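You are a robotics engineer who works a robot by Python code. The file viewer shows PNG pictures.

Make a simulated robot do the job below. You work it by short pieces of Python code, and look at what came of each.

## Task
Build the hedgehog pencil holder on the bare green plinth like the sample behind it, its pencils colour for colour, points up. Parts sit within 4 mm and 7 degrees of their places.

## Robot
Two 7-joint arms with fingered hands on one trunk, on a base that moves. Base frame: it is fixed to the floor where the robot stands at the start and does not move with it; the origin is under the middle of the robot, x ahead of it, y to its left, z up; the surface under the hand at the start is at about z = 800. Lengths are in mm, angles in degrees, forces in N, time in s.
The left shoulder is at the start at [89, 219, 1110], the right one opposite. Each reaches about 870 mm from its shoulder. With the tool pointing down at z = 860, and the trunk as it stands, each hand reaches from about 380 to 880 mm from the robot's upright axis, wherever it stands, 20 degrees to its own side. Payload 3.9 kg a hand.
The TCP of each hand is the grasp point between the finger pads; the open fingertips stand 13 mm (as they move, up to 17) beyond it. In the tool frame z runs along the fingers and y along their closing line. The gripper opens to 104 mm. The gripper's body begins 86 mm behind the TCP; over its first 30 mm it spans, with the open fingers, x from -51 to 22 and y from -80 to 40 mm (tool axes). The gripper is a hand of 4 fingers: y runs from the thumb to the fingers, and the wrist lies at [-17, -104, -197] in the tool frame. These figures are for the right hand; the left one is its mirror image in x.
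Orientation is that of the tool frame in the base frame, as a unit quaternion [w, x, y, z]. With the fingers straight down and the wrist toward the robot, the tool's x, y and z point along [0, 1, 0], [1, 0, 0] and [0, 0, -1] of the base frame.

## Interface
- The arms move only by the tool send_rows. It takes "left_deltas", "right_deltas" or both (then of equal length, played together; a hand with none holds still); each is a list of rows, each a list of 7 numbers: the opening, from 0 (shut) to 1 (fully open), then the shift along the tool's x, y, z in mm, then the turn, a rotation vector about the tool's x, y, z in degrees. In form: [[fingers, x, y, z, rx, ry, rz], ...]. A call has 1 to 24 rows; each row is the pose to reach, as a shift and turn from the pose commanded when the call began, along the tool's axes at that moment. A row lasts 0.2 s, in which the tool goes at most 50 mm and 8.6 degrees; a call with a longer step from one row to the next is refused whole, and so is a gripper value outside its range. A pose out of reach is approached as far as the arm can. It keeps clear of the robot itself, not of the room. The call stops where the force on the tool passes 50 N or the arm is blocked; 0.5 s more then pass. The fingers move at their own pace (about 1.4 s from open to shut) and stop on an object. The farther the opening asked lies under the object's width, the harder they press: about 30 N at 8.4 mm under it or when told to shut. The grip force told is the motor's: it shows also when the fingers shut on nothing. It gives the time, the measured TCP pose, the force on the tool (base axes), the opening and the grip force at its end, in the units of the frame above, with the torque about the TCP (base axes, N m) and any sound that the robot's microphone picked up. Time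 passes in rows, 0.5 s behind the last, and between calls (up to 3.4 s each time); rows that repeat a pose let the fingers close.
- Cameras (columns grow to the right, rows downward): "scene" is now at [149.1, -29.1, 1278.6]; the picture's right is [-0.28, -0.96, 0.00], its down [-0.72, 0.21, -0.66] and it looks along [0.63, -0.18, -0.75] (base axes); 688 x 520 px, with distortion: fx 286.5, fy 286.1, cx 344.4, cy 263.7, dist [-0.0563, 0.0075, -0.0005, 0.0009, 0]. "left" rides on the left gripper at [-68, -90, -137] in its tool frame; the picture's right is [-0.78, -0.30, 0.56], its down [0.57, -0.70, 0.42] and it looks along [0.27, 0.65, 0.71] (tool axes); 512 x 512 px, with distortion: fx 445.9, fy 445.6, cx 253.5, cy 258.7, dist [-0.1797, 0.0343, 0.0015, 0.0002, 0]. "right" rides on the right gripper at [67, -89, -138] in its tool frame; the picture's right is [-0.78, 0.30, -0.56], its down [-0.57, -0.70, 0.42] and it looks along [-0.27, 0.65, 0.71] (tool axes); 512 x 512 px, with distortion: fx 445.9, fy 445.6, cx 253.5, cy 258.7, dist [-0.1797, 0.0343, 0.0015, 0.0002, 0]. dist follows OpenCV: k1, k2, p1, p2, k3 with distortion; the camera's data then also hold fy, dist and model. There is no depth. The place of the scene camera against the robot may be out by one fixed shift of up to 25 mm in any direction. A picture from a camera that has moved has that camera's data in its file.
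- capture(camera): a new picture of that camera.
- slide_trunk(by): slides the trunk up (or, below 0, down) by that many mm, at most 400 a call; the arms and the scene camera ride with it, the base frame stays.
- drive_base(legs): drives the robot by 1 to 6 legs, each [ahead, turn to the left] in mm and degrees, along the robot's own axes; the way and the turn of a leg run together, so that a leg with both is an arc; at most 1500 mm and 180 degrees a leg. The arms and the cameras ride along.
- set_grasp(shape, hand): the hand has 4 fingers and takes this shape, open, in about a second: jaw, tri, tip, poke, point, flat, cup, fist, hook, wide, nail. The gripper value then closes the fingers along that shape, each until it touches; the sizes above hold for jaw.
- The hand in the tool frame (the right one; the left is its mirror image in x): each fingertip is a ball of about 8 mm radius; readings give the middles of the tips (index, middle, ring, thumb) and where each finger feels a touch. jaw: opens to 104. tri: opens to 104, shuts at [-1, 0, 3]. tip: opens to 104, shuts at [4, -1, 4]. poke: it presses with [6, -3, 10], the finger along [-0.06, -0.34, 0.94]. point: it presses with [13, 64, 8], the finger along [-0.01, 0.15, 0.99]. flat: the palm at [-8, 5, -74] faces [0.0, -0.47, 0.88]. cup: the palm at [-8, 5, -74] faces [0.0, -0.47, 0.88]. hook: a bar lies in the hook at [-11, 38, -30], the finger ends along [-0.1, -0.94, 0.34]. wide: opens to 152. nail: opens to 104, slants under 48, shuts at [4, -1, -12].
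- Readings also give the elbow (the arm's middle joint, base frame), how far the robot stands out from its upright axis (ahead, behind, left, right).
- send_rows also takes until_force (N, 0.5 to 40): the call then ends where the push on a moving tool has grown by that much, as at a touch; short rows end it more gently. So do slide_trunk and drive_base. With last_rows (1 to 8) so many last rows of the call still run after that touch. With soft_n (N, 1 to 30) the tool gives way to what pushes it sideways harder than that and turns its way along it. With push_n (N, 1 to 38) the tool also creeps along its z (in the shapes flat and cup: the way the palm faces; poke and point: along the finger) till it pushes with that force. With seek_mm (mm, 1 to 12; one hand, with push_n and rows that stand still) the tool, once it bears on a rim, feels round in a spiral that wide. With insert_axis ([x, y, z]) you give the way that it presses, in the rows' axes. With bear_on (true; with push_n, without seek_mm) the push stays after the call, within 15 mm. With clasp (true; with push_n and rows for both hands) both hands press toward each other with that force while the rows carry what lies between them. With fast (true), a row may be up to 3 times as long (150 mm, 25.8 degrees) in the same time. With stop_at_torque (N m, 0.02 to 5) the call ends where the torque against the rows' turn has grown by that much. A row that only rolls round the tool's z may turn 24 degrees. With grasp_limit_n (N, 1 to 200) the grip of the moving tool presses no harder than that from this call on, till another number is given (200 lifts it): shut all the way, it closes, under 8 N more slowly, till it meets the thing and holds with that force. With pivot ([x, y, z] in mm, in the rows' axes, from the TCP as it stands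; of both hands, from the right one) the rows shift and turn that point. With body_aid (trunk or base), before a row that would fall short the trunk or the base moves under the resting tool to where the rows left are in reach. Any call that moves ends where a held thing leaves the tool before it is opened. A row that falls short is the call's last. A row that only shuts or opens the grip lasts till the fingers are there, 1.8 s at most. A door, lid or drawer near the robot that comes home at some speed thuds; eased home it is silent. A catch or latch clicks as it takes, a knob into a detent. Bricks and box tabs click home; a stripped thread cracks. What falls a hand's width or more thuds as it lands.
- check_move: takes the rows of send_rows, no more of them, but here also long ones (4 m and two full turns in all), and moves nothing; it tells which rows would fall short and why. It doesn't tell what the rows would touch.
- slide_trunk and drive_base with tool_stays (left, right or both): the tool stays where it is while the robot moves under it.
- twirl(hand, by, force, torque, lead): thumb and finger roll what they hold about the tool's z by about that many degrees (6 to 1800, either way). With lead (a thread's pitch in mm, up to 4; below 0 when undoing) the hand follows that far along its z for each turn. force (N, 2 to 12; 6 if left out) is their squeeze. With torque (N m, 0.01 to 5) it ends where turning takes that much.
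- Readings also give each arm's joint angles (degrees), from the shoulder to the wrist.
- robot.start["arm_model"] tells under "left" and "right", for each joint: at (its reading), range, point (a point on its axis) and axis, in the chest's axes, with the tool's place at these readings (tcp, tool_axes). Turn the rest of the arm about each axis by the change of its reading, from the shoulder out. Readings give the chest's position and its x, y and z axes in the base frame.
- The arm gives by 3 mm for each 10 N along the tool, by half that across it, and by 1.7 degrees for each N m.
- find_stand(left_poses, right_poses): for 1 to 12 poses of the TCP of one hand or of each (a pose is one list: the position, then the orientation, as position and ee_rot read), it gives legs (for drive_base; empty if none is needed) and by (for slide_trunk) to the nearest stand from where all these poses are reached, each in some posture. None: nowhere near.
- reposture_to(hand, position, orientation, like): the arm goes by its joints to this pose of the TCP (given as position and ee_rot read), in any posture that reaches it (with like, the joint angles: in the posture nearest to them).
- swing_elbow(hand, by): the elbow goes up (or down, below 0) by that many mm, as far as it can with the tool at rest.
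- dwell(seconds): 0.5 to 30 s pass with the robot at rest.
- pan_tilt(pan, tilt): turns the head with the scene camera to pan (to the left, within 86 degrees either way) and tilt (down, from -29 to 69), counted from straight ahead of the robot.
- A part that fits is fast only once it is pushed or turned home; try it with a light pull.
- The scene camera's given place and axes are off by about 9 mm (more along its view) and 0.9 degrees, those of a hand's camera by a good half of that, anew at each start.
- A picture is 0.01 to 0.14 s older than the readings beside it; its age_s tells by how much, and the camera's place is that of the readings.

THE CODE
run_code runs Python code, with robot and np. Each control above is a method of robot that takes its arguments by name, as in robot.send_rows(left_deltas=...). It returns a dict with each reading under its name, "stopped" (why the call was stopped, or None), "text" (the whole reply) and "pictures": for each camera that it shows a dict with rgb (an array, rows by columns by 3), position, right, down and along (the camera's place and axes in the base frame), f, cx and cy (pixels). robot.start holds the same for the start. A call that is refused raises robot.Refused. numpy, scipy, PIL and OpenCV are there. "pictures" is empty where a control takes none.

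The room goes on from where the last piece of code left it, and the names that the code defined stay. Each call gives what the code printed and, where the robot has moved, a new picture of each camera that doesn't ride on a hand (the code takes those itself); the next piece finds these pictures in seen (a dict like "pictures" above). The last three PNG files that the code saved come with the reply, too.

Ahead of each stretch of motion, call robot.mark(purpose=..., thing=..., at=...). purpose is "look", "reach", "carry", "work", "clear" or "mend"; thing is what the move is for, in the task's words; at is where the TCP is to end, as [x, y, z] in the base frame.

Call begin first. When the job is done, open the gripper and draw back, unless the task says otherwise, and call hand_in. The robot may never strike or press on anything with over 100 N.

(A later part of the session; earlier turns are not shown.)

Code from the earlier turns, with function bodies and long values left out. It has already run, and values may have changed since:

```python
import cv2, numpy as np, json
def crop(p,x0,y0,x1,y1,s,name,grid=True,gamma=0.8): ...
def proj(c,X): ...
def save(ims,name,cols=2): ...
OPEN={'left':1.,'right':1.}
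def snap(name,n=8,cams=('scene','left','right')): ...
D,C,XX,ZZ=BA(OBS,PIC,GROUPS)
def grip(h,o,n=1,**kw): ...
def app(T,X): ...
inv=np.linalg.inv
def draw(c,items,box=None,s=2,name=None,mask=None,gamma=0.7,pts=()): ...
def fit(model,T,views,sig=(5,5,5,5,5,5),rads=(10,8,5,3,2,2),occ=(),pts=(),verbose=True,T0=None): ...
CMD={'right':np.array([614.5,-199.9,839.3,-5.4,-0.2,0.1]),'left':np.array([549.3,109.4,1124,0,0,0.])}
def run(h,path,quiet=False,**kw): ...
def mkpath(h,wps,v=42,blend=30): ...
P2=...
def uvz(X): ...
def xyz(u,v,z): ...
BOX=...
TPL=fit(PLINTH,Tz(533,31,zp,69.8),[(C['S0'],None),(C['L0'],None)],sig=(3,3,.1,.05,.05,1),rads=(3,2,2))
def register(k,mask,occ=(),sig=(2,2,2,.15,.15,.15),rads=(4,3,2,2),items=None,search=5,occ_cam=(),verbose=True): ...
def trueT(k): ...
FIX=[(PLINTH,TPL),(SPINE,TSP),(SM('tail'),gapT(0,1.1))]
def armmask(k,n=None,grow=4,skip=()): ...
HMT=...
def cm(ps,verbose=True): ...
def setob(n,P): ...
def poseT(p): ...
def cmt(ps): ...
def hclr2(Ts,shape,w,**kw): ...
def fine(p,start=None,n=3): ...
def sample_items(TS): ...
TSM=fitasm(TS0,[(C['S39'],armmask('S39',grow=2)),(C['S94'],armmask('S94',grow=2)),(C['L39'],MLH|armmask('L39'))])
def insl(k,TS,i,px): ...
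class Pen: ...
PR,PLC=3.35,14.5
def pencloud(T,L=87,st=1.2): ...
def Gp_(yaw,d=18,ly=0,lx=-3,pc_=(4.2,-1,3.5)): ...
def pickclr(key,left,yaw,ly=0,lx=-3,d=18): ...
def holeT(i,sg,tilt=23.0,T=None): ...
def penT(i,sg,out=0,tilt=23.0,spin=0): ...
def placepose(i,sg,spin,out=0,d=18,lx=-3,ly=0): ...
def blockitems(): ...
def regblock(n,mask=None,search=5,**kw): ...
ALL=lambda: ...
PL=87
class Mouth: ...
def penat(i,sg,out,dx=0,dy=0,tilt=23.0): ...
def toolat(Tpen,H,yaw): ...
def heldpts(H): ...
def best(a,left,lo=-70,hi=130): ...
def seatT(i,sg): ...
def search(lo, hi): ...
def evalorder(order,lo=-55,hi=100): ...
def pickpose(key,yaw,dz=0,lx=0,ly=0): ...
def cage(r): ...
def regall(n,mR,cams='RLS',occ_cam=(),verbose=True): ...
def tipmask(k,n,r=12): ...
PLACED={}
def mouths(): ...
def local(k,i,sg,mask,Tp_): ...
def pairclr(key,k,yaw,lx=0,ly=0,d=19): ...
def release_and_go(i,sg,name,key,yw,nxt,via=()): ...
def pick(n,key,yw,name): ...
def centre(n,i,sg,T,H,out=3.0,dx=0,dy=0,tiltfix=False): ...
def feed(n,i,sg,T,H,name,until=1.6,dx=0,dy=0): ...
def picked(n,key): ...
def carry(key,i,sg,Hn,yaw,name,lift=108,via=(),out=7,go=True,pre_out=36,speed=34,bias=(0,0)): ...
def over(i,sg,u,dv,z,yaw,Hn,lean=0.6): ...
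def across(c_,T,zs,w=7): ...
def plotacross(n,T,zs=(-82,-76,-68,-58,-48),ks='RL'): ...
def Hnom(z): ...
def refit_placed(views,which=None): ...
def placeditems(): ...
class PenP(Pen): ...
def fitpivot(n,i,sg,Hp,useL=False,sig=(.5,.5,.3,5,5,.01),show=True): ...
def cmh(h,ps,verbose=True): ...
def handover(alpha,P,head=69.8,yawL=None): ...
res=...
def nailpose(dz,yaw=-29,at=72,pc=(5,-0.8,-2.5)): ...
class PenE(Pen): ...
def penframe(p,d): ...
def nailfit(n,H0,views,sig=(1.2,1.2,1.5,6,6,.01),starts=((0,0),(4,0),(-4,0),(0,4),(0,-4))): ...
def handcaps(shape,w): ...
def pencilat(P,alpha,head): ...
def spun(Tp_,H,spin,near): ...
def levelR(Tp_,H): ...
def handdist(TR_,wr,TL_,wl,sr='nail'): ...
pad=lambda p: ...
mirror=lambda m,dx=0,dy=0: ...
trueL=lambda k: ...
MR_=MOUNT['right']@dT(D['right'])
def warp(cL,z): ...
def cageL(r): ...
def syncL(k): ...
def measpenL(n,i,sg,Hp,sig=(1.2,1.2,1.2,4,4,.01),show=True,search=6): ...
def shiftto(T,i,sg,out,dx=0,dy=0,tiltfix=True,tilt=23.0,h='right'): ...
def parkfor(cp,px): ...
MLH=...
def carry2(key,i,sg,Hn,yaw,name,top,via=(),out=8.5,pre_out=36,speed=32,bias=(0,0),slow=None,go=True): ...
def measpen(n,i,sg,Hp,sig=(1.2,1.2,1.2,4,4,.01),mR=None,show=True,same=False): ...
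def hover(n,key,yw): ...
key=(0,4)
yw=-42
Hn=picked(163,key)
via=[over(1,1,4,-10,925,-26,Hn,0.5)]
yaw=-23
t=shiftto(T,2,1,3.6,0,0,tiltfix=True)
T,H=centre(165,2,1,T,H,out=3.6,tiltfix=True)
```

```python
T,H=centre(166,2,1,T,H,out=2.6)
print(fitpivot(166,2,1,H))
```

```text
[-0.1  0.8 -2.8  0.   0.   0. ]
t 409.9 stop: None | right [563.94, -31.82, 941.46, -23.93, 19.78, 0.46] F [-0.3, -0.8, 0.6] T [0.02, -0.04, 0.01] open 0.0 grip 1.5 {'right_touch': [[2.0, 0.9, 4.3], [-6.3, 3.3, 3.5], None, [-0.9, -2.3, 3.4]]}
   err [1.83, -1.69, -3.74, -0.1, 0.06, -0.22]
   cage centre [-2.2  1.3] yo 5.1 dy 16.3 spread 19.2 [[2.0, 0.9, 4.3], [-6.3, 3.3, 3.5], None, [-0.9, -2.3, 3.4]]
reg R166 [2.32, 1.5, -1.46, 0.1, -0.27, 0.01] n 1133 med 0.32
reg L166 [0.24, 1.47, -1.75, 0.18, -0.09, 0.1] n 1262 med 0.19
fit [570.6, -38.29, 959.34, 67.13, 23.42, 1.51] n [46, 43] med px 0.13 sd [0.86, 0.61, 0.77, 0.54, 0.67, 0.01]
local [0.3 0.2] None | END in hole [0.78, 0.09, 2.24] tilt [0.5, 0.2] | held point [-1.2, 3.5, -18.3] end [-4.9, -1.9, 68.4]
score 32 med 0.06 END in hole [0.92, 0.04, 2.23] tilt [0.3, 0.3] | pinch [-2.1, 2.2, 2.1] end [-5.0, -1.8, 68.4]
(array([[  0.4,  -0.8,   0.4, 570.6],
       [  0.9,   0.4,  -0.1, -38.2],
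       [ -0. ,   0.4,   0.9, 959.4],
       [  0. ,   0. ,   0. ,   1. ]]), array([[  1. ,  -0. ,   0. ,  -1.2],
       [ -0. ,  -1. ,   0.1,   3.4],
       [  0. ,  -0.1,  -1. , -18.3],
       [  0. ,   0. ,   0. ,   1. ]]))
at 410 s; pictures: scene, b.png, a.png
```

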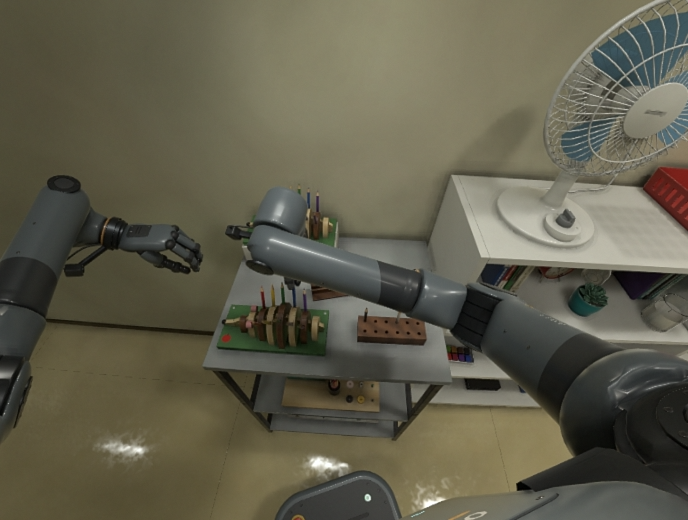

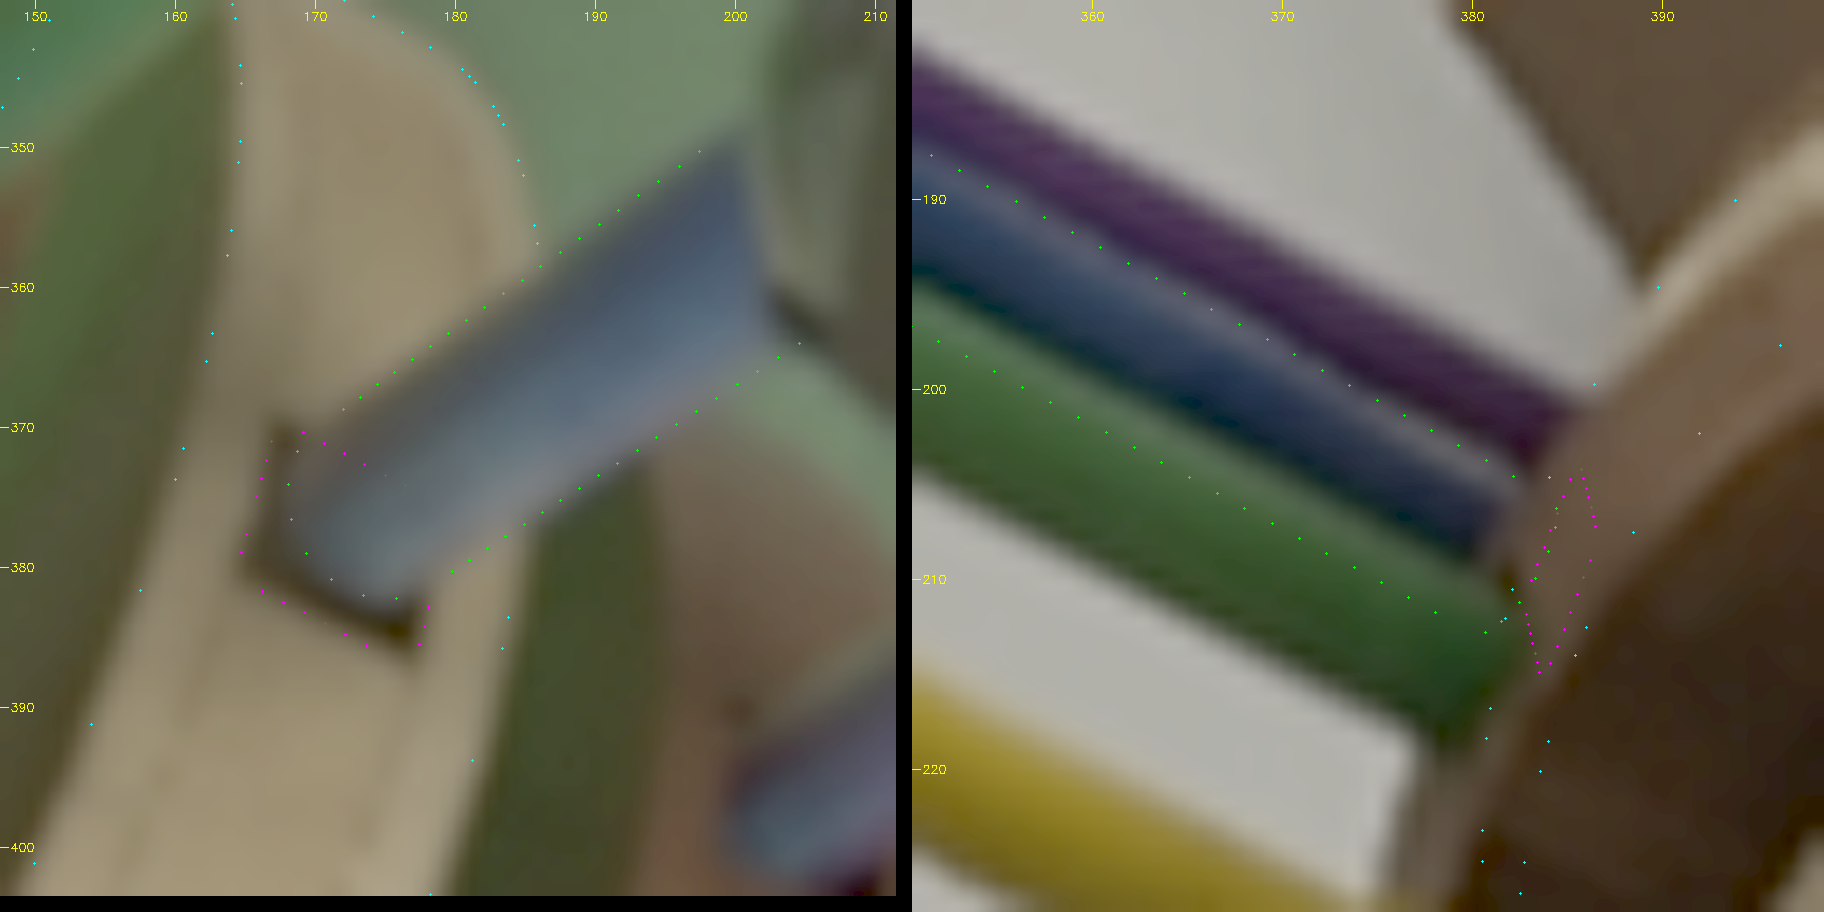

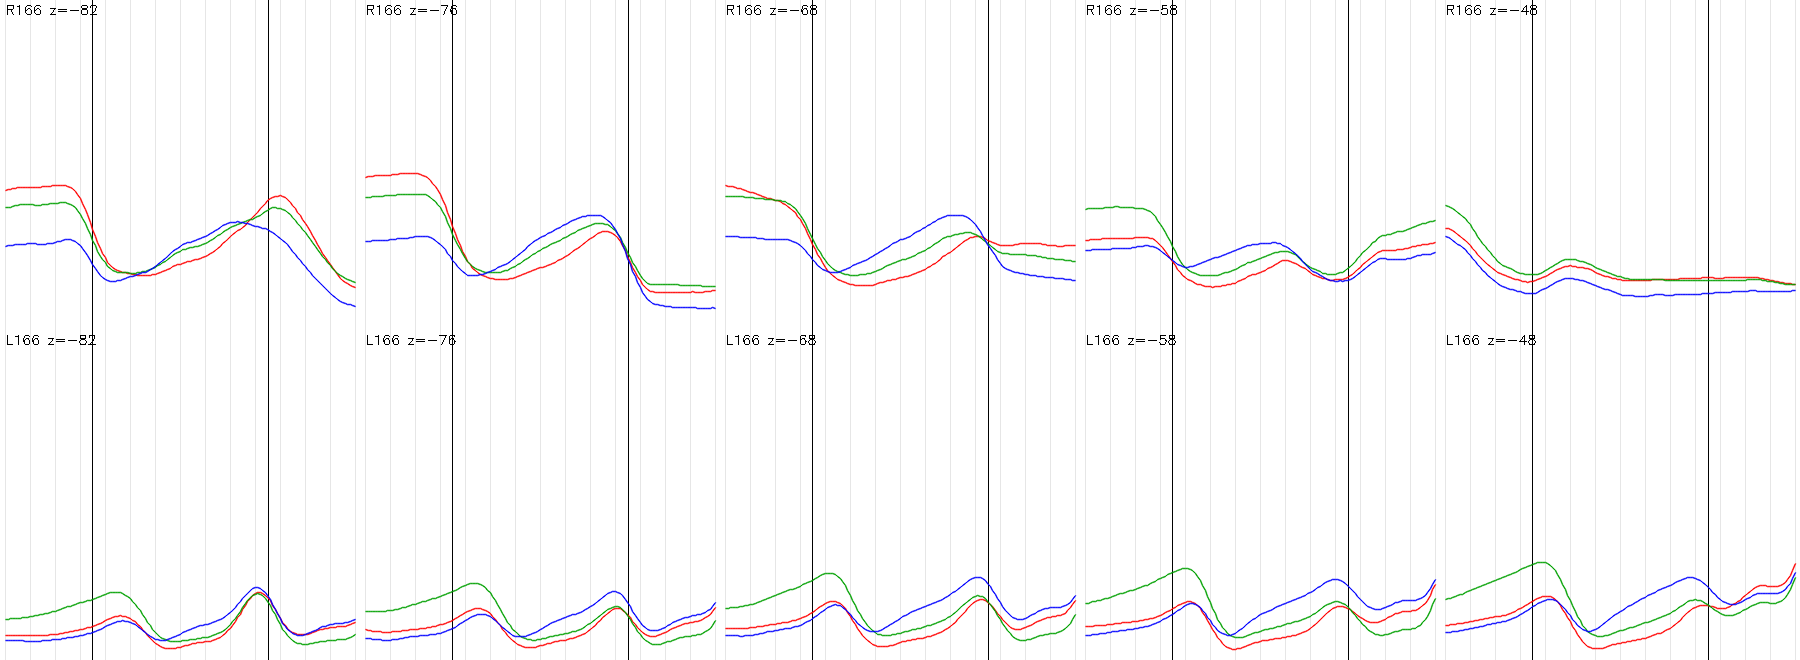

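```python
T,H=feed(167,2,1,T,H,'blue pencil',dx=0.2)
```

```text
{'n3+1:idxtip': 3.4}
t 412.6 stop: None | right [552.64, -27.35, 915.29, -23.97, 19.14, 1.09] F [0.7, 0.3, 1.9] T [-0.01, 0.02, 0.03] open 0.0 grip 1.8 {'right_touch': [[1.6, 1.1, 3.1], [-6.3, 3.0, 4.1], None, [-1.2, -3.0, 3.9]]}
   err [3.01, -1.35, -1.87, -0.06, -0.14, 0.17]
   cage centre [-2.5  0.8] yo 4.7 dy 15.4 spread 18.6 [[1.6, 1.1, 3.1], [-6.3, 3.0, 4.1], None, [-1.2, -3.0, 3.9]]
axial force 2.0 floor at -26.700000000000003
reg R167 [2.29, 2.67, -1.83, 0.07, -0.27, -0.05] n 972 med 0.38
reg L167 [0.12, 1.44, -1.74, 0.19, -0.08, 0.1] n 1266 med 0.20
fit [557.99, -34.0, 933.53, 67.14, 22.84, 1.0] n [4, 23] med px 0.16 sd [0.55, 0.46, 0.83, 0.79, 0.83, 0.01]
local [ 0.3 -0. ] None | END in hole [-0.48, 0.49, -26.73] tilt [-0.1, -0.2] | held point [-1.2, 3.5, -18.5] end [-5.1, -2.0, 68.2]
at 413 s; pictures: scene, a.png
```

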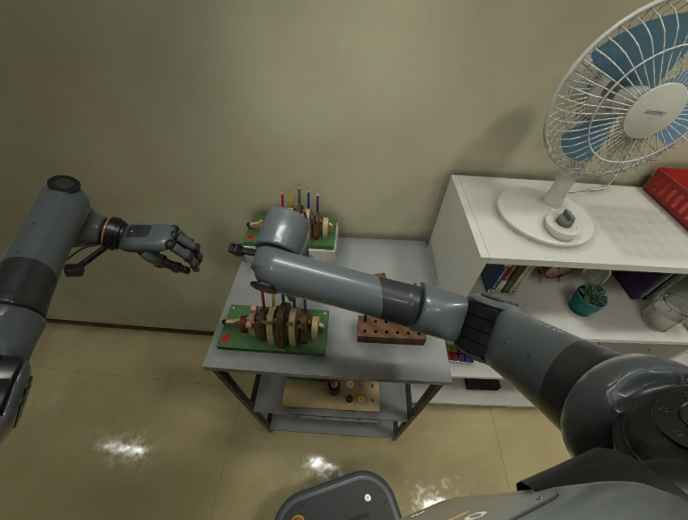

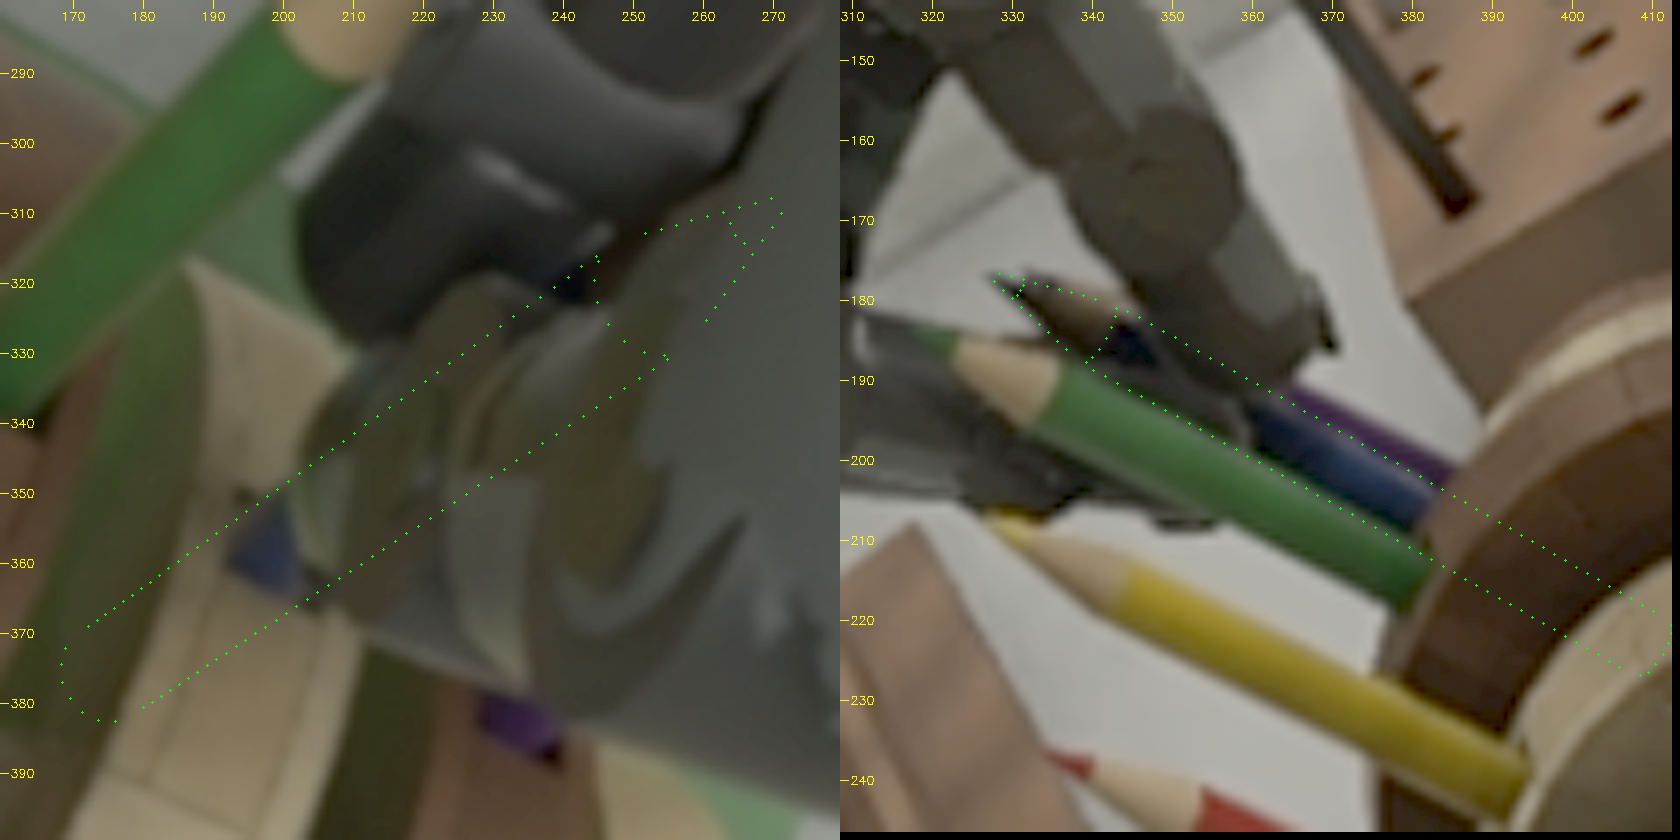

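```python
PLACED[(2,1)]=seatT(2,1); setob('n2+1',pencloud(seatT(2,1),60))
print(MR_)
print(BOX)
print(TSM)
```

```text
[[  -0.8   -0.6   -0.3   60.2]
 [   0.3   -0.7    0.6  -92.9]
 [  -0.6    0.4    0.7 -139.2]
 [   0.     0.     0.     1. ]]
{'wall': ((355, -2000, 0), (900, 2000, 3000)), 'shelf': ((52, -1300, 0), (360, -430, 1045)), 'fan': ((60, -800, 1045), (330, -515, 1500)), 'sbox': ((221, -133, 790), (350, 138, 884)), 'shog': ((232, -112, 883), (340, 85, 958)), 'spen': ((236, -82, 950), (336, 28, 1011)), 'table': ((-104, -423, 770), (356, 142, 798)), 'block': ((-10, -362, 790), (31, -215, 889)), 'tab2': ((-104, -423, 760), (356, 142, 799.8))}
[[  0.3  -0.9  -0.  801.8]
 [  0.9   0.3   0.  -66. ]
 [ -0.   -0.    1.  883.9]
 [  0.    0.    0.    1. ]]
at 413 s; pictures: none, as the robot has not moved
```

```python
c0=C['R167']
def camat(v):
    Tc=poseT(v)@MR_; d=dict(c0); d['t']=Tc[:3,3]; d['R']=Tc[:3,:3]; return d
P1=np.array([xyz([u,v,z]) for u in (-50,50) for v,z in ((-110,820),(110,820),(-80,930),(25,930),(-28,945))])
P2=np.array([xyz([u,v,z]) for u in (236,336) for v,z in ((-110,890),(110,890),(-80,1005),(25,1005))])
print(HMT.shape,HMT.dtype,HMT[400,400],HMT[400,50])
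res=[]
for u in range(-140,1,35):
  for v in range(-260,-59,40):
    for z in (1020,1060,1100):
      for yw_ in (-20,-10,0,10,20,30):
        for tl in (0,-12,12):
          p=np.r_[xyz([u,v,z]),yw_,tl,0]; c=camat(p); sc=[]
          for P in (P1,P2):
            uv=proj(c,P); zc=((P-c['t'])@c['R'])[:,2]; ok=(zc>50)&(uv>12).all(1)&(uv<500).all(1); ii=np.clip(uv.round().astype(int),0,511)
            ok&=~(HMT[ii[:,1],ii[:,0]]>0); sc.append(ok.mean())
          res.append((sc[0]*2+sc[1]-np.linalg.norm(c['t']-xyz([0,0,880]))/2000,sc,u,v,z,yw_,tl))
res.sort(key=lambda a:-a[0])
for a in res[:25]: print(round(a[0],2),a[1:])
print(uvz(CMD['right'][:3]),CMD['right'])
```

```text
Traceback (most recent call last):
  File "code307", line 4, in <module>
    P1=np.array([xyz([u,v,z]) for u in (-50,50) for v,z in ((-110,820),(110,820),(-80,930),(25,930),(-28,945))])
                 ~~~^^^^^^^^^
TypeError: xyz() missing 2 required positional arguments: 'v' and 'z'
at 413 s; pictures: none, as the robot has not moved
```

```python
P1=np.array([xyz(u,v,z) for u in (-50,50) for v,z in ((-110,820),(110,820),(-80,930),(25,930),(-28,945))])
P2=np.array([xyz(u,v,z) for u in (236,336) for v,z in ((-110,890),(110,890),(-80,1005),(25,1005))])
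print(HMT.shape,HMT.dtype,HMT[400,400],HMT[400,50],HMT[300,400])
res=[]
for u in range(-140,1,35):
  for v in range(-260,-59,40):
    for z in (1020,1060,1100):
      for yw_ in (-20,-10,0,10,20,30):
        for tl in (0,-12,12):
          p=np.r_[xyz(u,v,z),yw_,tl,0]; c=camat(p); sc=[]
          for P in (P1,P2):
            uv=proj(c,P); zc=((P-c['t'])@c['R'])[:,2]; ok=(zc>50)&(uv>12).all(1)&(uv<500).all(1); ii=np.clip(uv.round().astype(int),0,511)
            ok&=~(HMT[ii[:,1],ii[:,0]]>0); sc.append(ok.mean())
          res.append((sc[0]*2+sc[1]-np.linalg.norm(c['t']-xyz(0,0,880))/2000,sc,u,v,z,yw_,tl))
res.sort(key=lambda a:-a[0])
for a in res[:25]: print(round(a[0],2),a[1:])
print(uvz(CMD['right'][:3]),CMD['right'])
```

```text
(512, 512) bool False False True
2.57 ([np.float64(0.9), np.float64(1.0)], -140, -180, 1100, 0, 0)
2.55 ([np.float64(0.9), np.float64(1.0)], -105, -260, 1100, 10, 0)
2.55 ([np.float64(1.0), np.float64(0.75)], -35, -180, 1060, 20, 12)
2.55 ([np.float64(1.0), np.float64(0.75)], -70, -220, 1020, 20, 0)
2.55 ([np.float64(0.9), np.float64(1.0)], -140, -260, 1100, 10, 0)
2.55 ([np.float64(1.0), np.float64(0.75)], -70, -180, 1060, 20, 12)
2.54 ([np.float64(1.0), np.float64(0.75)], -105, -220, 1020, 20, 0)
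2.54 ([np.float64(1.0), np.float64(0.75)], -35, -220, 1060, 30, 12)
2.54 ([np.float64(1.0), np.float64(0.75)], -35, -260, 1020, 30, 0)
2.53 ([np.float64(1.0), np.float64(0.75)], -70, -260, 1020, 30, 0)
2.53 ([np.float64(1.0), np.float64(0.75)], -140, -180, 1060, 10, 0)
2.53 ([np.float64(1.0), np.float64(0.75)], -105, -260, 1020, 20, 0)
2.53 ([np.float64(1.0), np.float64(0.75)], -105, -180, 1100, 10, 12)
2.52 ([np.float64(1.0), np.float64(0.75)], -105, -260, 1020, 30, 0)
2.52 ([np.float64(1.0), np.float64(0.75)], -140, -220, 1060, 10, 0)
2.52 ([np.float64(1.0), np.float64(0.75)], -70, -220, 1100, 20, 12)
2.52 ([np.float64(1.0), np.float64(0.75)], -140, -260, 1020, 20, 0)
2.52 ([np.float64(1.0), np.float64(0.75)], -140, -180, 1100, 10, 12)
2.52 ([np.float64(1.0), np.float64(0.75)], 0, -260, 1100, 30, 12)
2.51 ([np.float64(1.0), np.float64(0.75)], -105, -260, 1060, 20, 0)
2.51 ([np.float64(1.0), np.float64(0.75)], -105, -220, 1100, 20, 12)
2.51 ([np.float64(1.0), np.float64(0.75)], -35, -260, 1100, 30, 12)
2.51 ([np.float64(1.0), np.float64(0.75)], -70, -260, 1100, 30, 12)
2.51 ([np.float64(1.0), np.float64(0.75)], -140, -260, 1060, 20, 0)
2.5 ([np.float64(1.0), np.float64(0.75)], -105, -260, 1100, 30, 12)
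[ 36.4 -48.1 917.2] [549.6 -26.  917.2 -23.9  19.3   0.9]
at 413 s; pictures: none, as the robot has not moved
```

```python
ax=holeT(2,1)[:3,2]; c_=CMD['right'].copy(); out=c_+np.r_[ax*46,0,0,0]
rest=np.r_[xyz(-50,-210,1045),18,6,0]
mid=np.r_[xyz(35,-90,1005),-12,14,0]
wps=[np.r_[c_+np.r_[ax*14,0,0,0],0.1,9],np.r_[out,0.1,22],np.r_[mid,0.15],np.r_[rest,0.8]]
OPEN['right']=0.1; p=mkpath('right',wps,blend=[3,8,25])
print(len(p),'here',hclr2([trueT('R167')],'tri',12,lim=12,skip=('n2+1',)),hclr2(fine(p)[12:],'tri',12,lim=14))
print([ (round(q[6],2),hclr2([poseT(q[:6])],'tri',q[6]*110,lim=25)) for q in p[4:]])
ok=cm(p)
if ok:
    robot.mark(purpose='clear',thing='blue pencil',at=rest[:3].tolist())
    grip('right',0.1); r=run('right',p)
    snap(168)
    save([crop(C['R168']['rgb'],0,0,512,512,1.75,'tmp0.jpg',gamma=0.75),crop(C['L168']['rgb'],0,0,512,512,1.75,'tmp0.jpg',gamma=0.75)],'a.png',2)
```

```text
10 here {'n1+1:midtip': 6.2, 'n3+1:idxtip': 9.7} {}
[(np.float64(0.17), {}), (np.float64(0.32), {}), (np.float64(0.48), {}), (np.float64(0.64), {}), (np.float64(0.75), {}), (np.float64(0.8), {})]
    every row is in reach
t 414.0 stop: None | right [551.34, -27.15, 914.81, -24.03, 19.2, 1.02] F [-0.6, -0.1, 0.0] T [-0.01, 0.02, -0.05] open 12.0 grip 0.0 {'right_mean force': [0.28, -0.39, 0.42]}
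[[7.9, 12.2, 3.6], [-11.1, 12.4, 4.2], [-29.4, -7.1, -54.1], [0.1, -13.7, 3.2]]
t 416.7 stop: None | right [414.44, -149.0, 1042.43, 17.95, 5.94, 0.19] F [-0.4, 0.8, 0.1] T [-0.03, 0.0, -0.02] open 82.3 grip 0.0 {}
   err [1.8, -0.87, -2.57, -0.05, -0.06, 0.19]
Traceback (most recent call last):
  File "code309", line 13, in <module>
    save([crop(C['R168']['rgb'],0,0,512,512,1.75,'tmp0.jpg',gamma=0.75),crop(C['L168']['rgb'],0,0,512,512,1.75,'tmp0.jpg',gamma=0.75)],'a.png',2)
          ~~~~^^^^^^^^^^^^^^^^^^^^^^^^^^^^^^^^^^^^^^^^^^^^^^^^^^^^^^^^^
  File "code2", line 5, in crop
    c=cv2.resize(c,((x1-x0)*s,(y1-y0)*s),interpolation=cv2.INTER_CUBIC)
cv2.error: OpenCV(4.12.0) :-1: error: (-5:Bad argument) in function 'resize'
> Overload resolution failed:
>  - Can't parse 'dsize'. Sequence item with index 0 has a wrong type
>  - Can't parse 'dsize'. Sequence item with index 0 has a wrong type
at 417 s; pictures: scene
```

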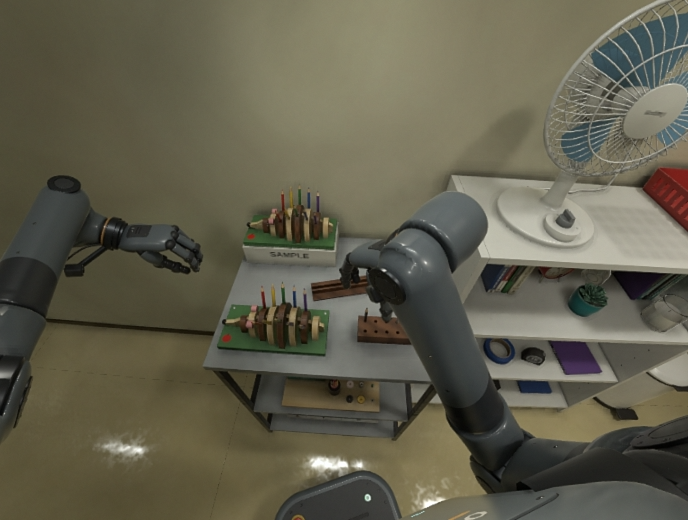

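```python
crop(C['R168']['rgb'],0,0,400,512,3,'a.png',gamma=0.75)
crop(C['L168']['rgb'],0,0,512,512,3,'b.png',gamma=0.75)
crop(C['S168']['rgb'],205,175,435,370,7,'c.png',gamma=0.75)
```

```text
at 417 s; pictures: a.png, b.png, c.png
```

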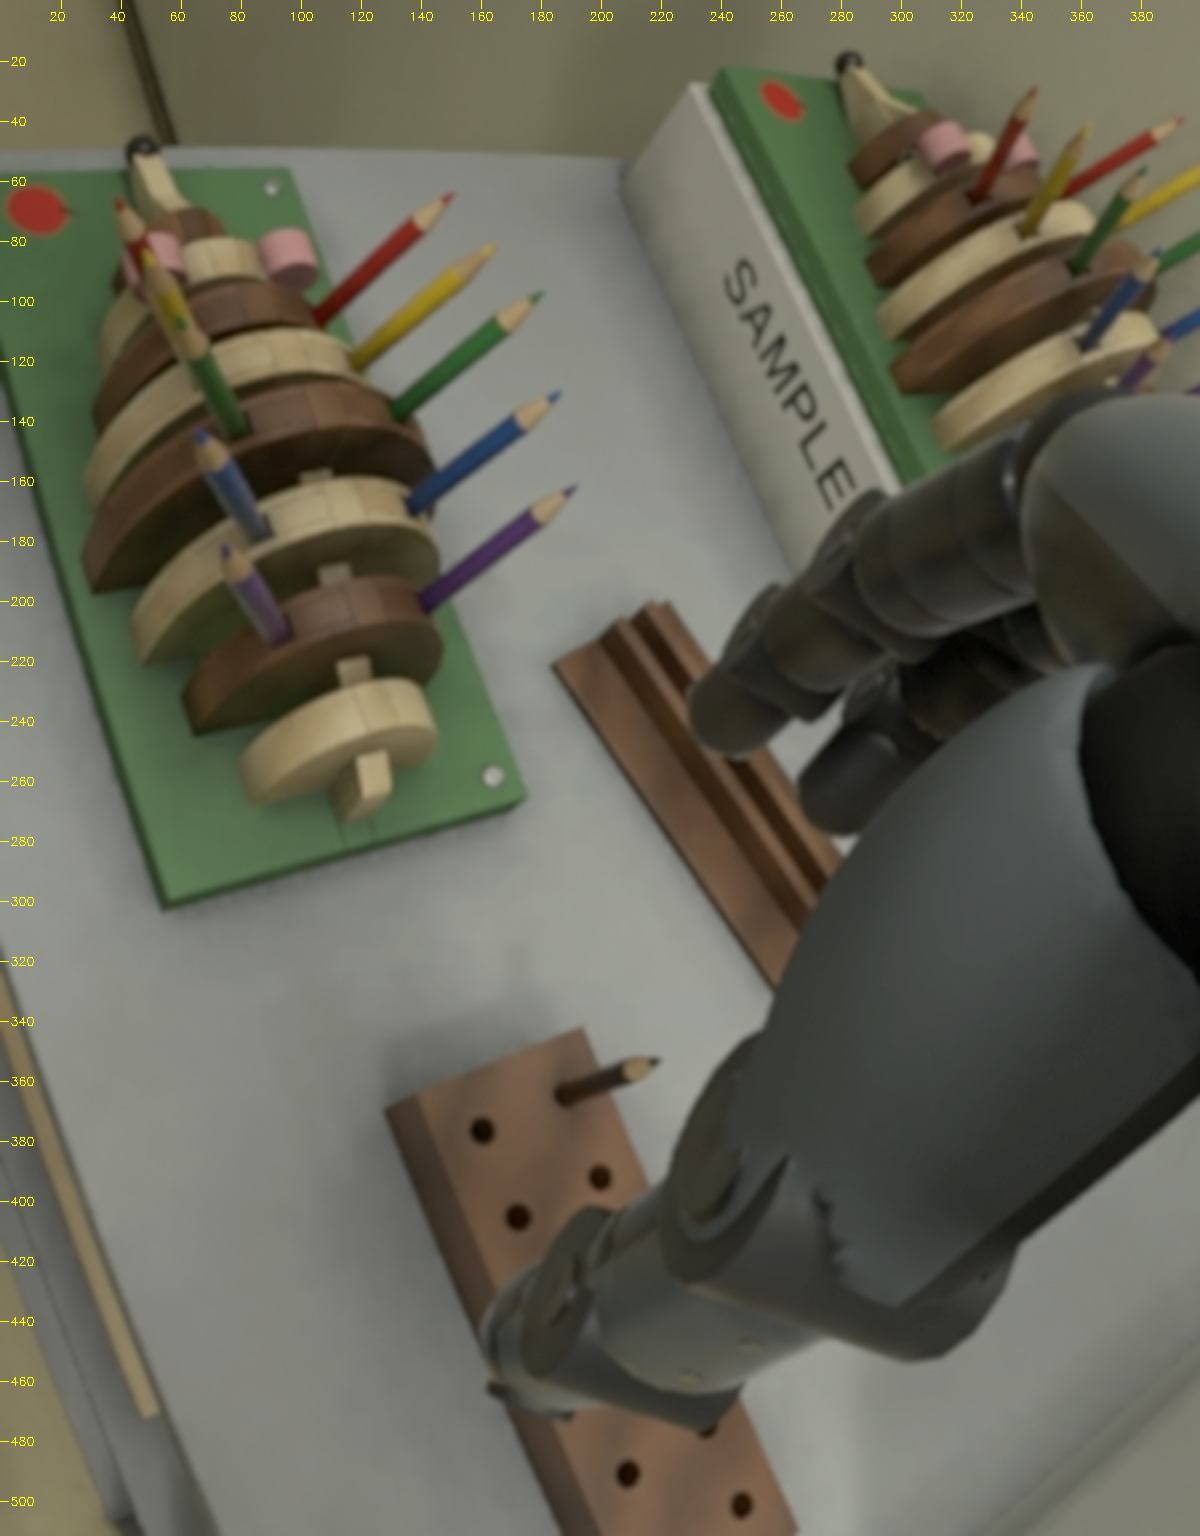

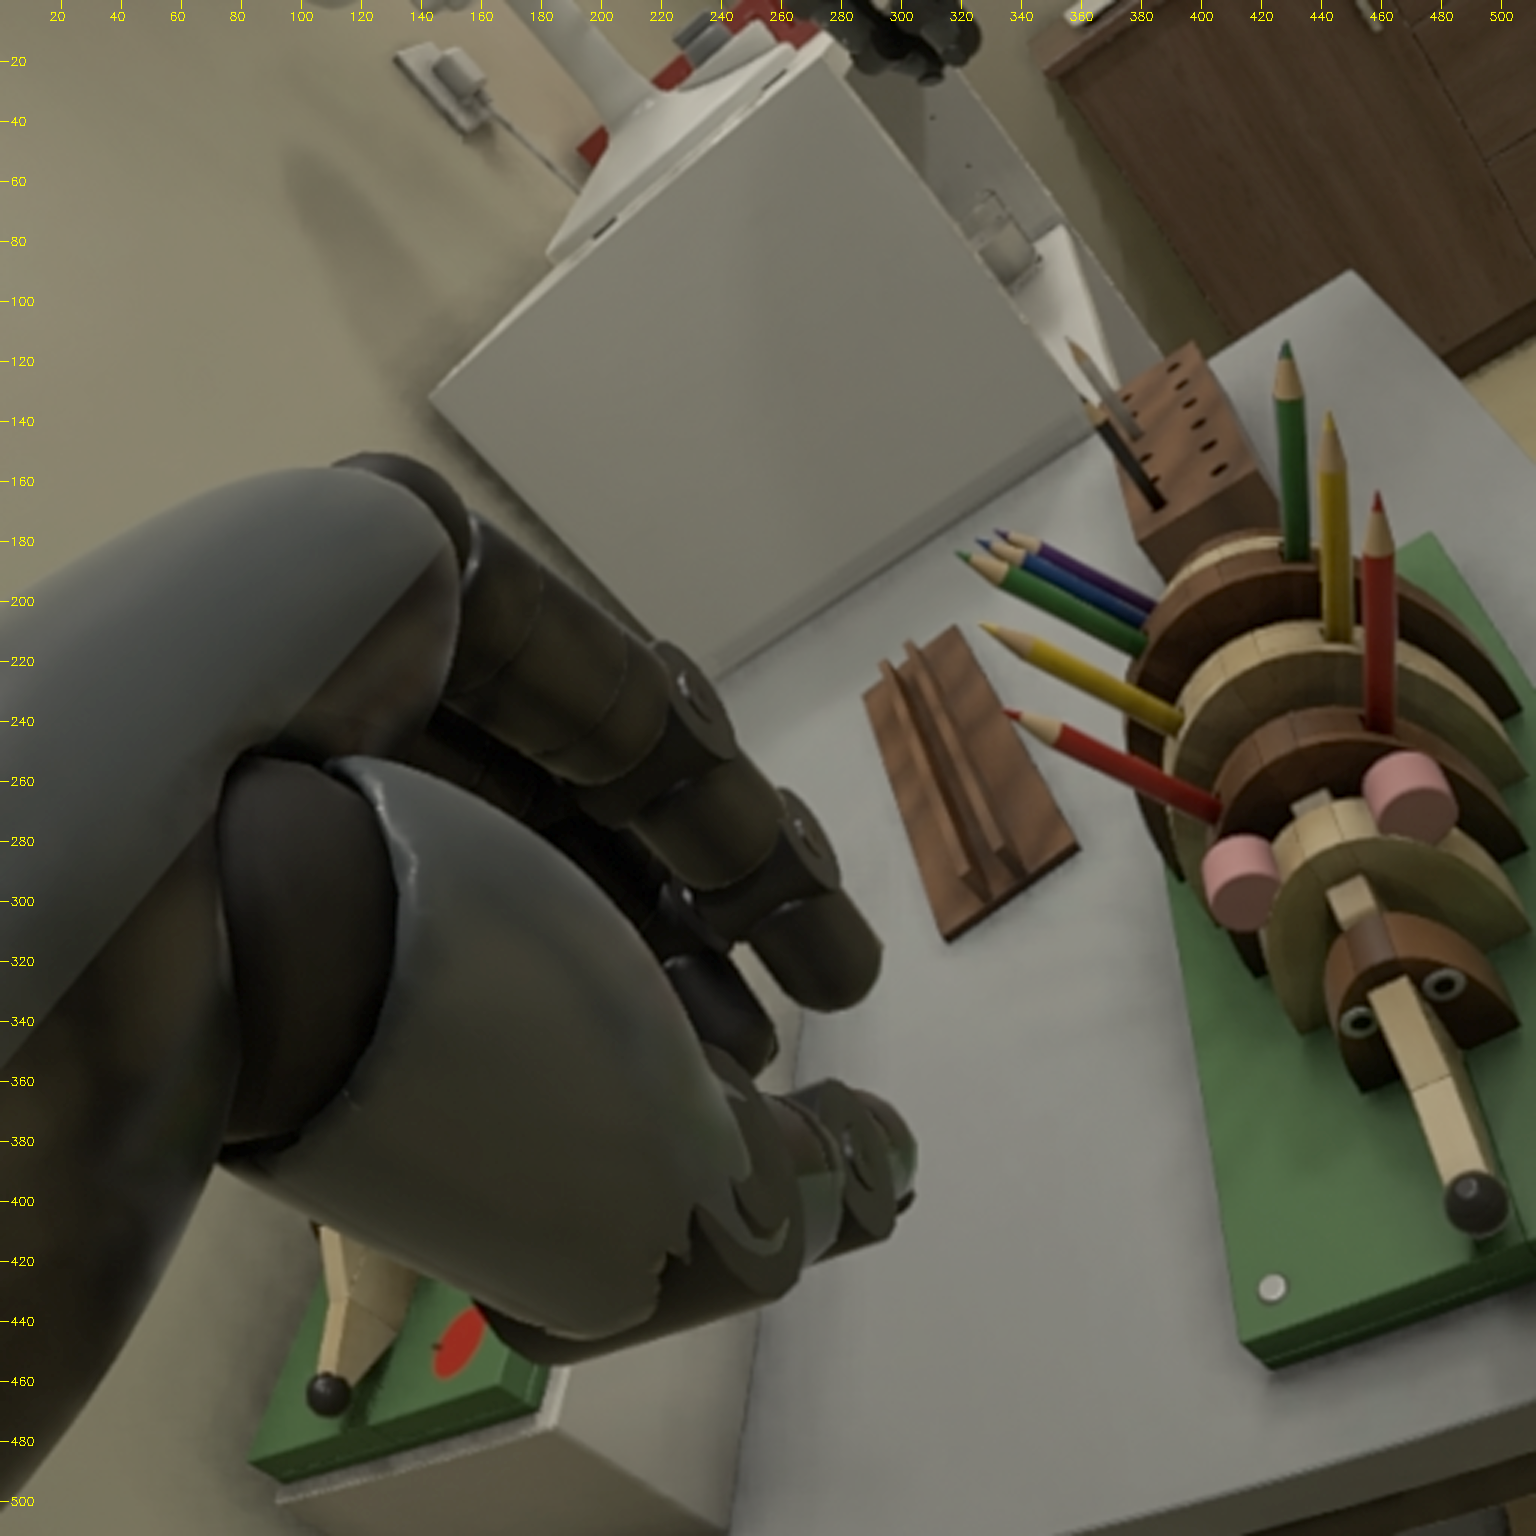

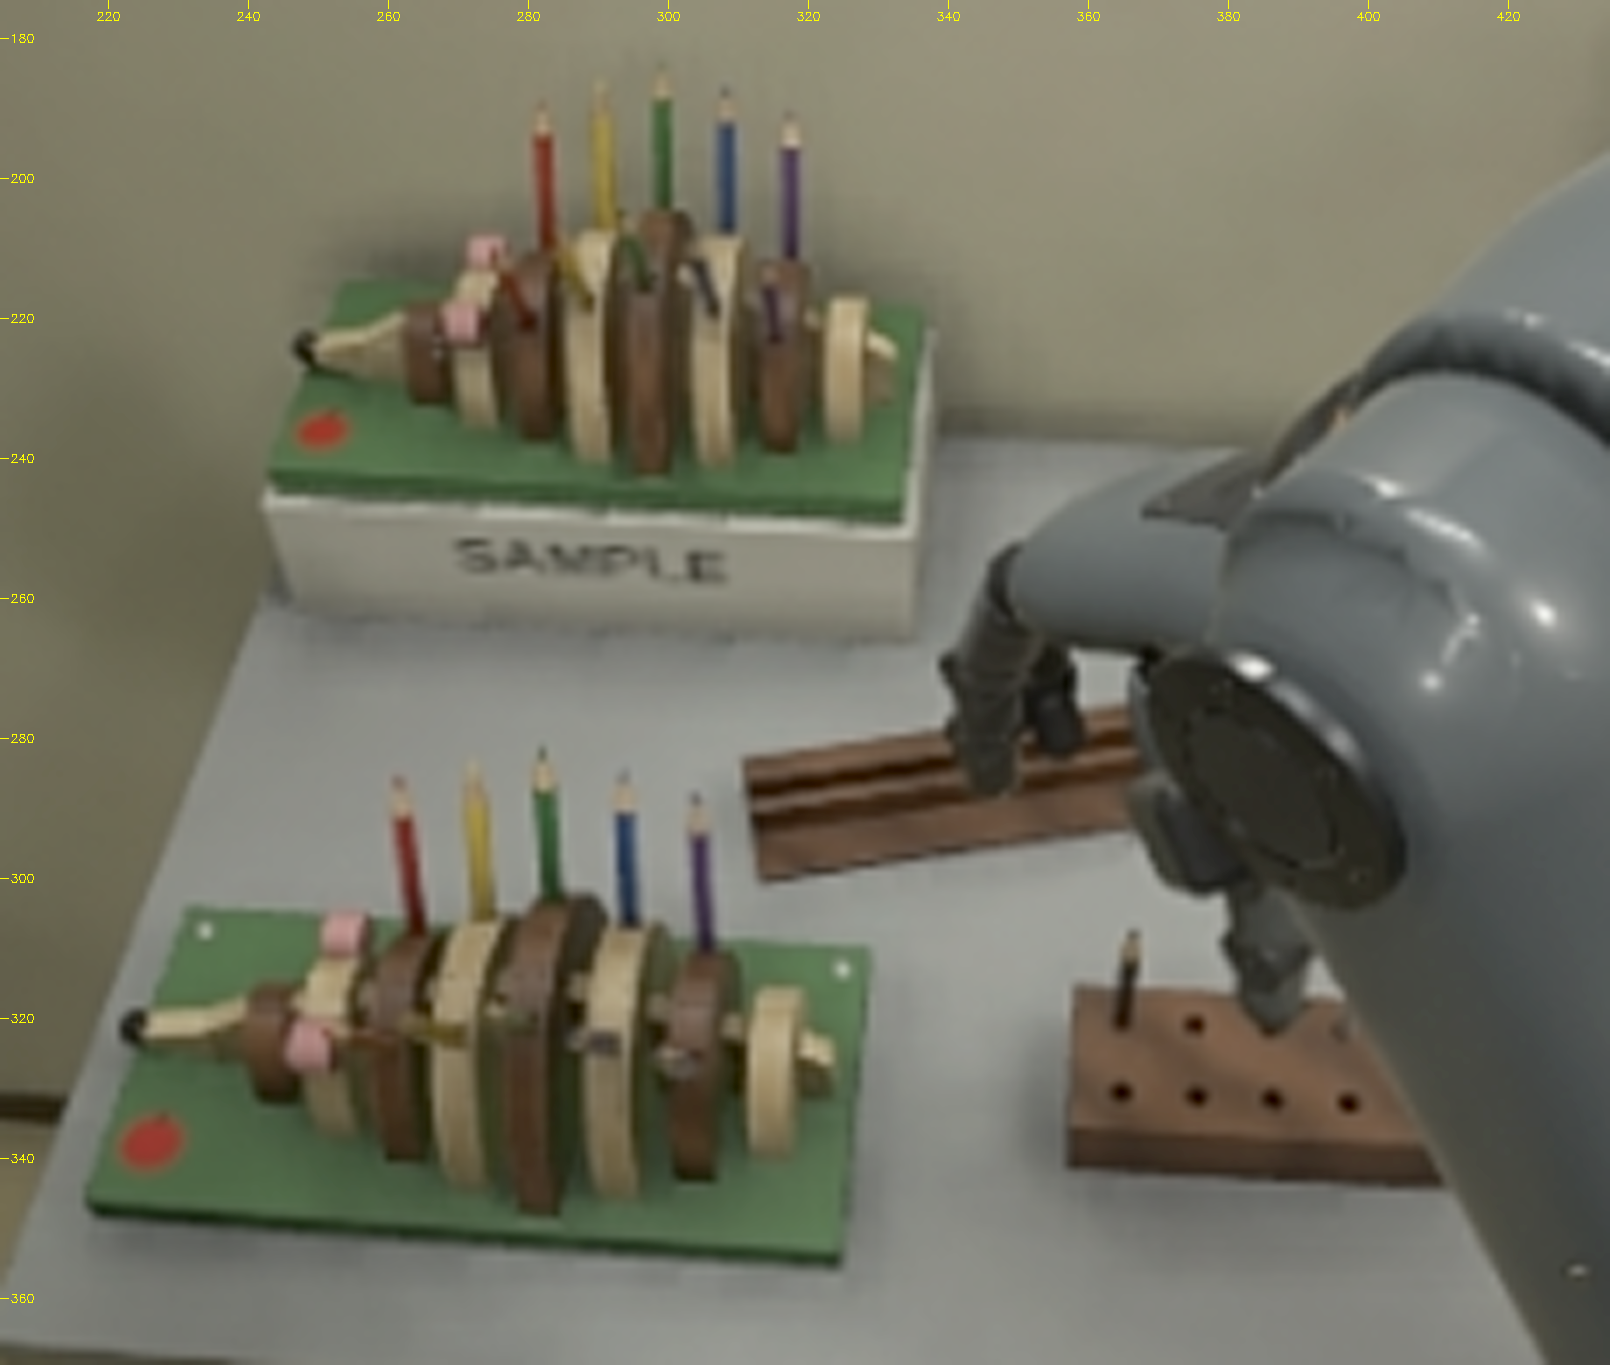

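```python
mR=np.zeros((512,512),np.uint8); cv2.fillPoly(mR,[np.array([[222,232],[285,158],[345,128],[512,110],[512,512],[150,512],[150,430],[215,380]])],1); mR=mR>0
mL=armmask('L168',grow=1)|MLH
register('R168',mR,items=FIX,occ=placeditems(),search=5,sig=(3,3,3,.3,.3,.3))
register('L168',mL,items=FIX,occ=placeditems(),search=3,sig=(3,3,3,.3,.3,.3))
views=[(C['R168'],mR),(C['L168'],mL)]
refit_placed(views)
for (i,sg),Tp in sorted(PLACED.items()):
    E=inv(seatT(i,sg))@Tp
    print((i,sg),'tilt %.1f'%np.degrees(np.arccos(E[2,2])),'middle off %.1f'%np.linalg.norm(app(E,[0,0,-PL/2])-[0,0,-PL/2]),'point off %.1f'%np.linalg.norm(E[:3,3]))
for j,(m,Tj) in enumerate(FIX):
    try:
        Tf=fit(m,Tj,views,sig=(2,2,2,2,2,2),rads=(3,2,2),occ=[it for k,it in enumerate(FIX) if k!=j]+placeditems(),verbose=False); E=inv(Tj)@Tf
        print(j,'uvz',uvz(Tj[:3,3]).round(1),'shift',E[:3,3].round(1),'deg %.1f'%np.degrees(np.arccos(np.clip((np.trace(E[:3,:3])-1)/2,-1,1))),[len(m_[1]) for m_ in fit.Ms])
    except Exception as e: print(j,e)
nom=[([Pen(3.5,PLC,PL,end=False,zmin=-55)],seatT(*k)) for k in PLACED]
M=TSM@inv(TPL)
draw(C['R168'],FIX+nom,(0,40,200,310),6,'a.png',mR,gamma=0.75)
draw(C['R168'],sample_items(TSM)+[(m,M@T_) for m,T_ in nom],(230,10,440,170),8,'b.png',mR,gamma=0.75)
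draw(C['L168'],FIX+nom,(305,100,512,460),4,'c.png',mL,gamma=0.75);
```

```text
reg R168 [1.67, 1.88, -3.44, 0.15, -0.08, 0.06] n 1201 med 0.18
reg L168 [0.5, 0.44, -0.97, 0.27, -0.04, 0.11] n 877 med 0.24
(1, -1) point off [-3.2  0.1 -0. ] n [80, 1]
(3, -1) point off [-3.6 -0.2 -0.5] n [75, 80]
(4, -1) point off [-3.4  1.1 -0.6] n [66, 78]
(2, -1) point off [-3.8 -0.4  0.6] n [80, 9]
(5, -1) point off [-2.3  2.1 -0.7] n [63, 80]
(5, 1) point off [ 1.9  1.5 -0.3] n [80, 75]
(1, 1) point off [1.9 2.7 0. ] n [80, 41]
(4, 1) point off [ 1.7 -0.1 -0.6] n [79, 80]
(3, 1) point off [ 1.3  0.7 -0.2] n [80, 79]
(2, 1) point off [1.8 1.  0.1] n [80, 49]
(1, -1) tilt 2.5 middle off 1.4 point off 3.2
(1, 1) tilt 2.4 middle off 1.4 point off 3.3
(2, -1) tilt 3.0 middle off 1.7 point off 3.9
(2, 1) tilt 1.6 middle off 0.8 point off 2.0
(3, -1) tilt 2.8 middle off 1.5 point off 3.6
(3, 1) tilt 1.3 middle off 0.6 point off 1.5
(4, -1) tilt 2.7 middle off 1.6 point off 3.6
(4, 1) tilt 1.4 middle off 0.8 point off 1.8
(5, -1) tilt 2.5 middle off 1.4 point off 3.2
(5, 1) tilt 1.9 middle off 1.0 point off 2.4
0 uvz [  0.9  -0.2 815. ] shift [ 0.1  0.2 -0. ] deg 0.0 [223, 137]
1 uvz [  0.9   9.6 835. ] shift [-0.6  0.  -0.1] deg 0.3 [174, 137]
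2 uvz [   1.4 -103.2  816.1] shift [-0.4 -0.1  0.7] deg 0.5 [159]
3 uvz [  1.3 -78.1 816.2] shift [ 0.2 -0.3  0.3] deg 0.8 [126, 18]
4 uvz [  0.6  72.2 816.3] shift [-0.1  0.6  0.1] deg 1.8 [30, 118]
5 uvz [  0.8  47.1 816.2] shift [0.1 0.4 0. ] deg 0.6 [112, 164]
6 uvz [  0.9  22.1 816.2] shift [0.7 0.1 0.3] deg 0.9 [76, 93]
7 uvz [  1.   -3.  816.2] shift [ 0.1  0.1 -0.5] deg 0.7 [74, 93]
8 uvz [  1.2 -53.1 816.2] shift [ 0.1 -0.1 -0.4] deg 0.9 [97, 9]
9 uvz [  1.1 -28.  816.2] shift [ 0.3 -0.1  0.2] deg 0.7 [126, 104]
at 417 s; pictures: a.png, b.png, c.png
```

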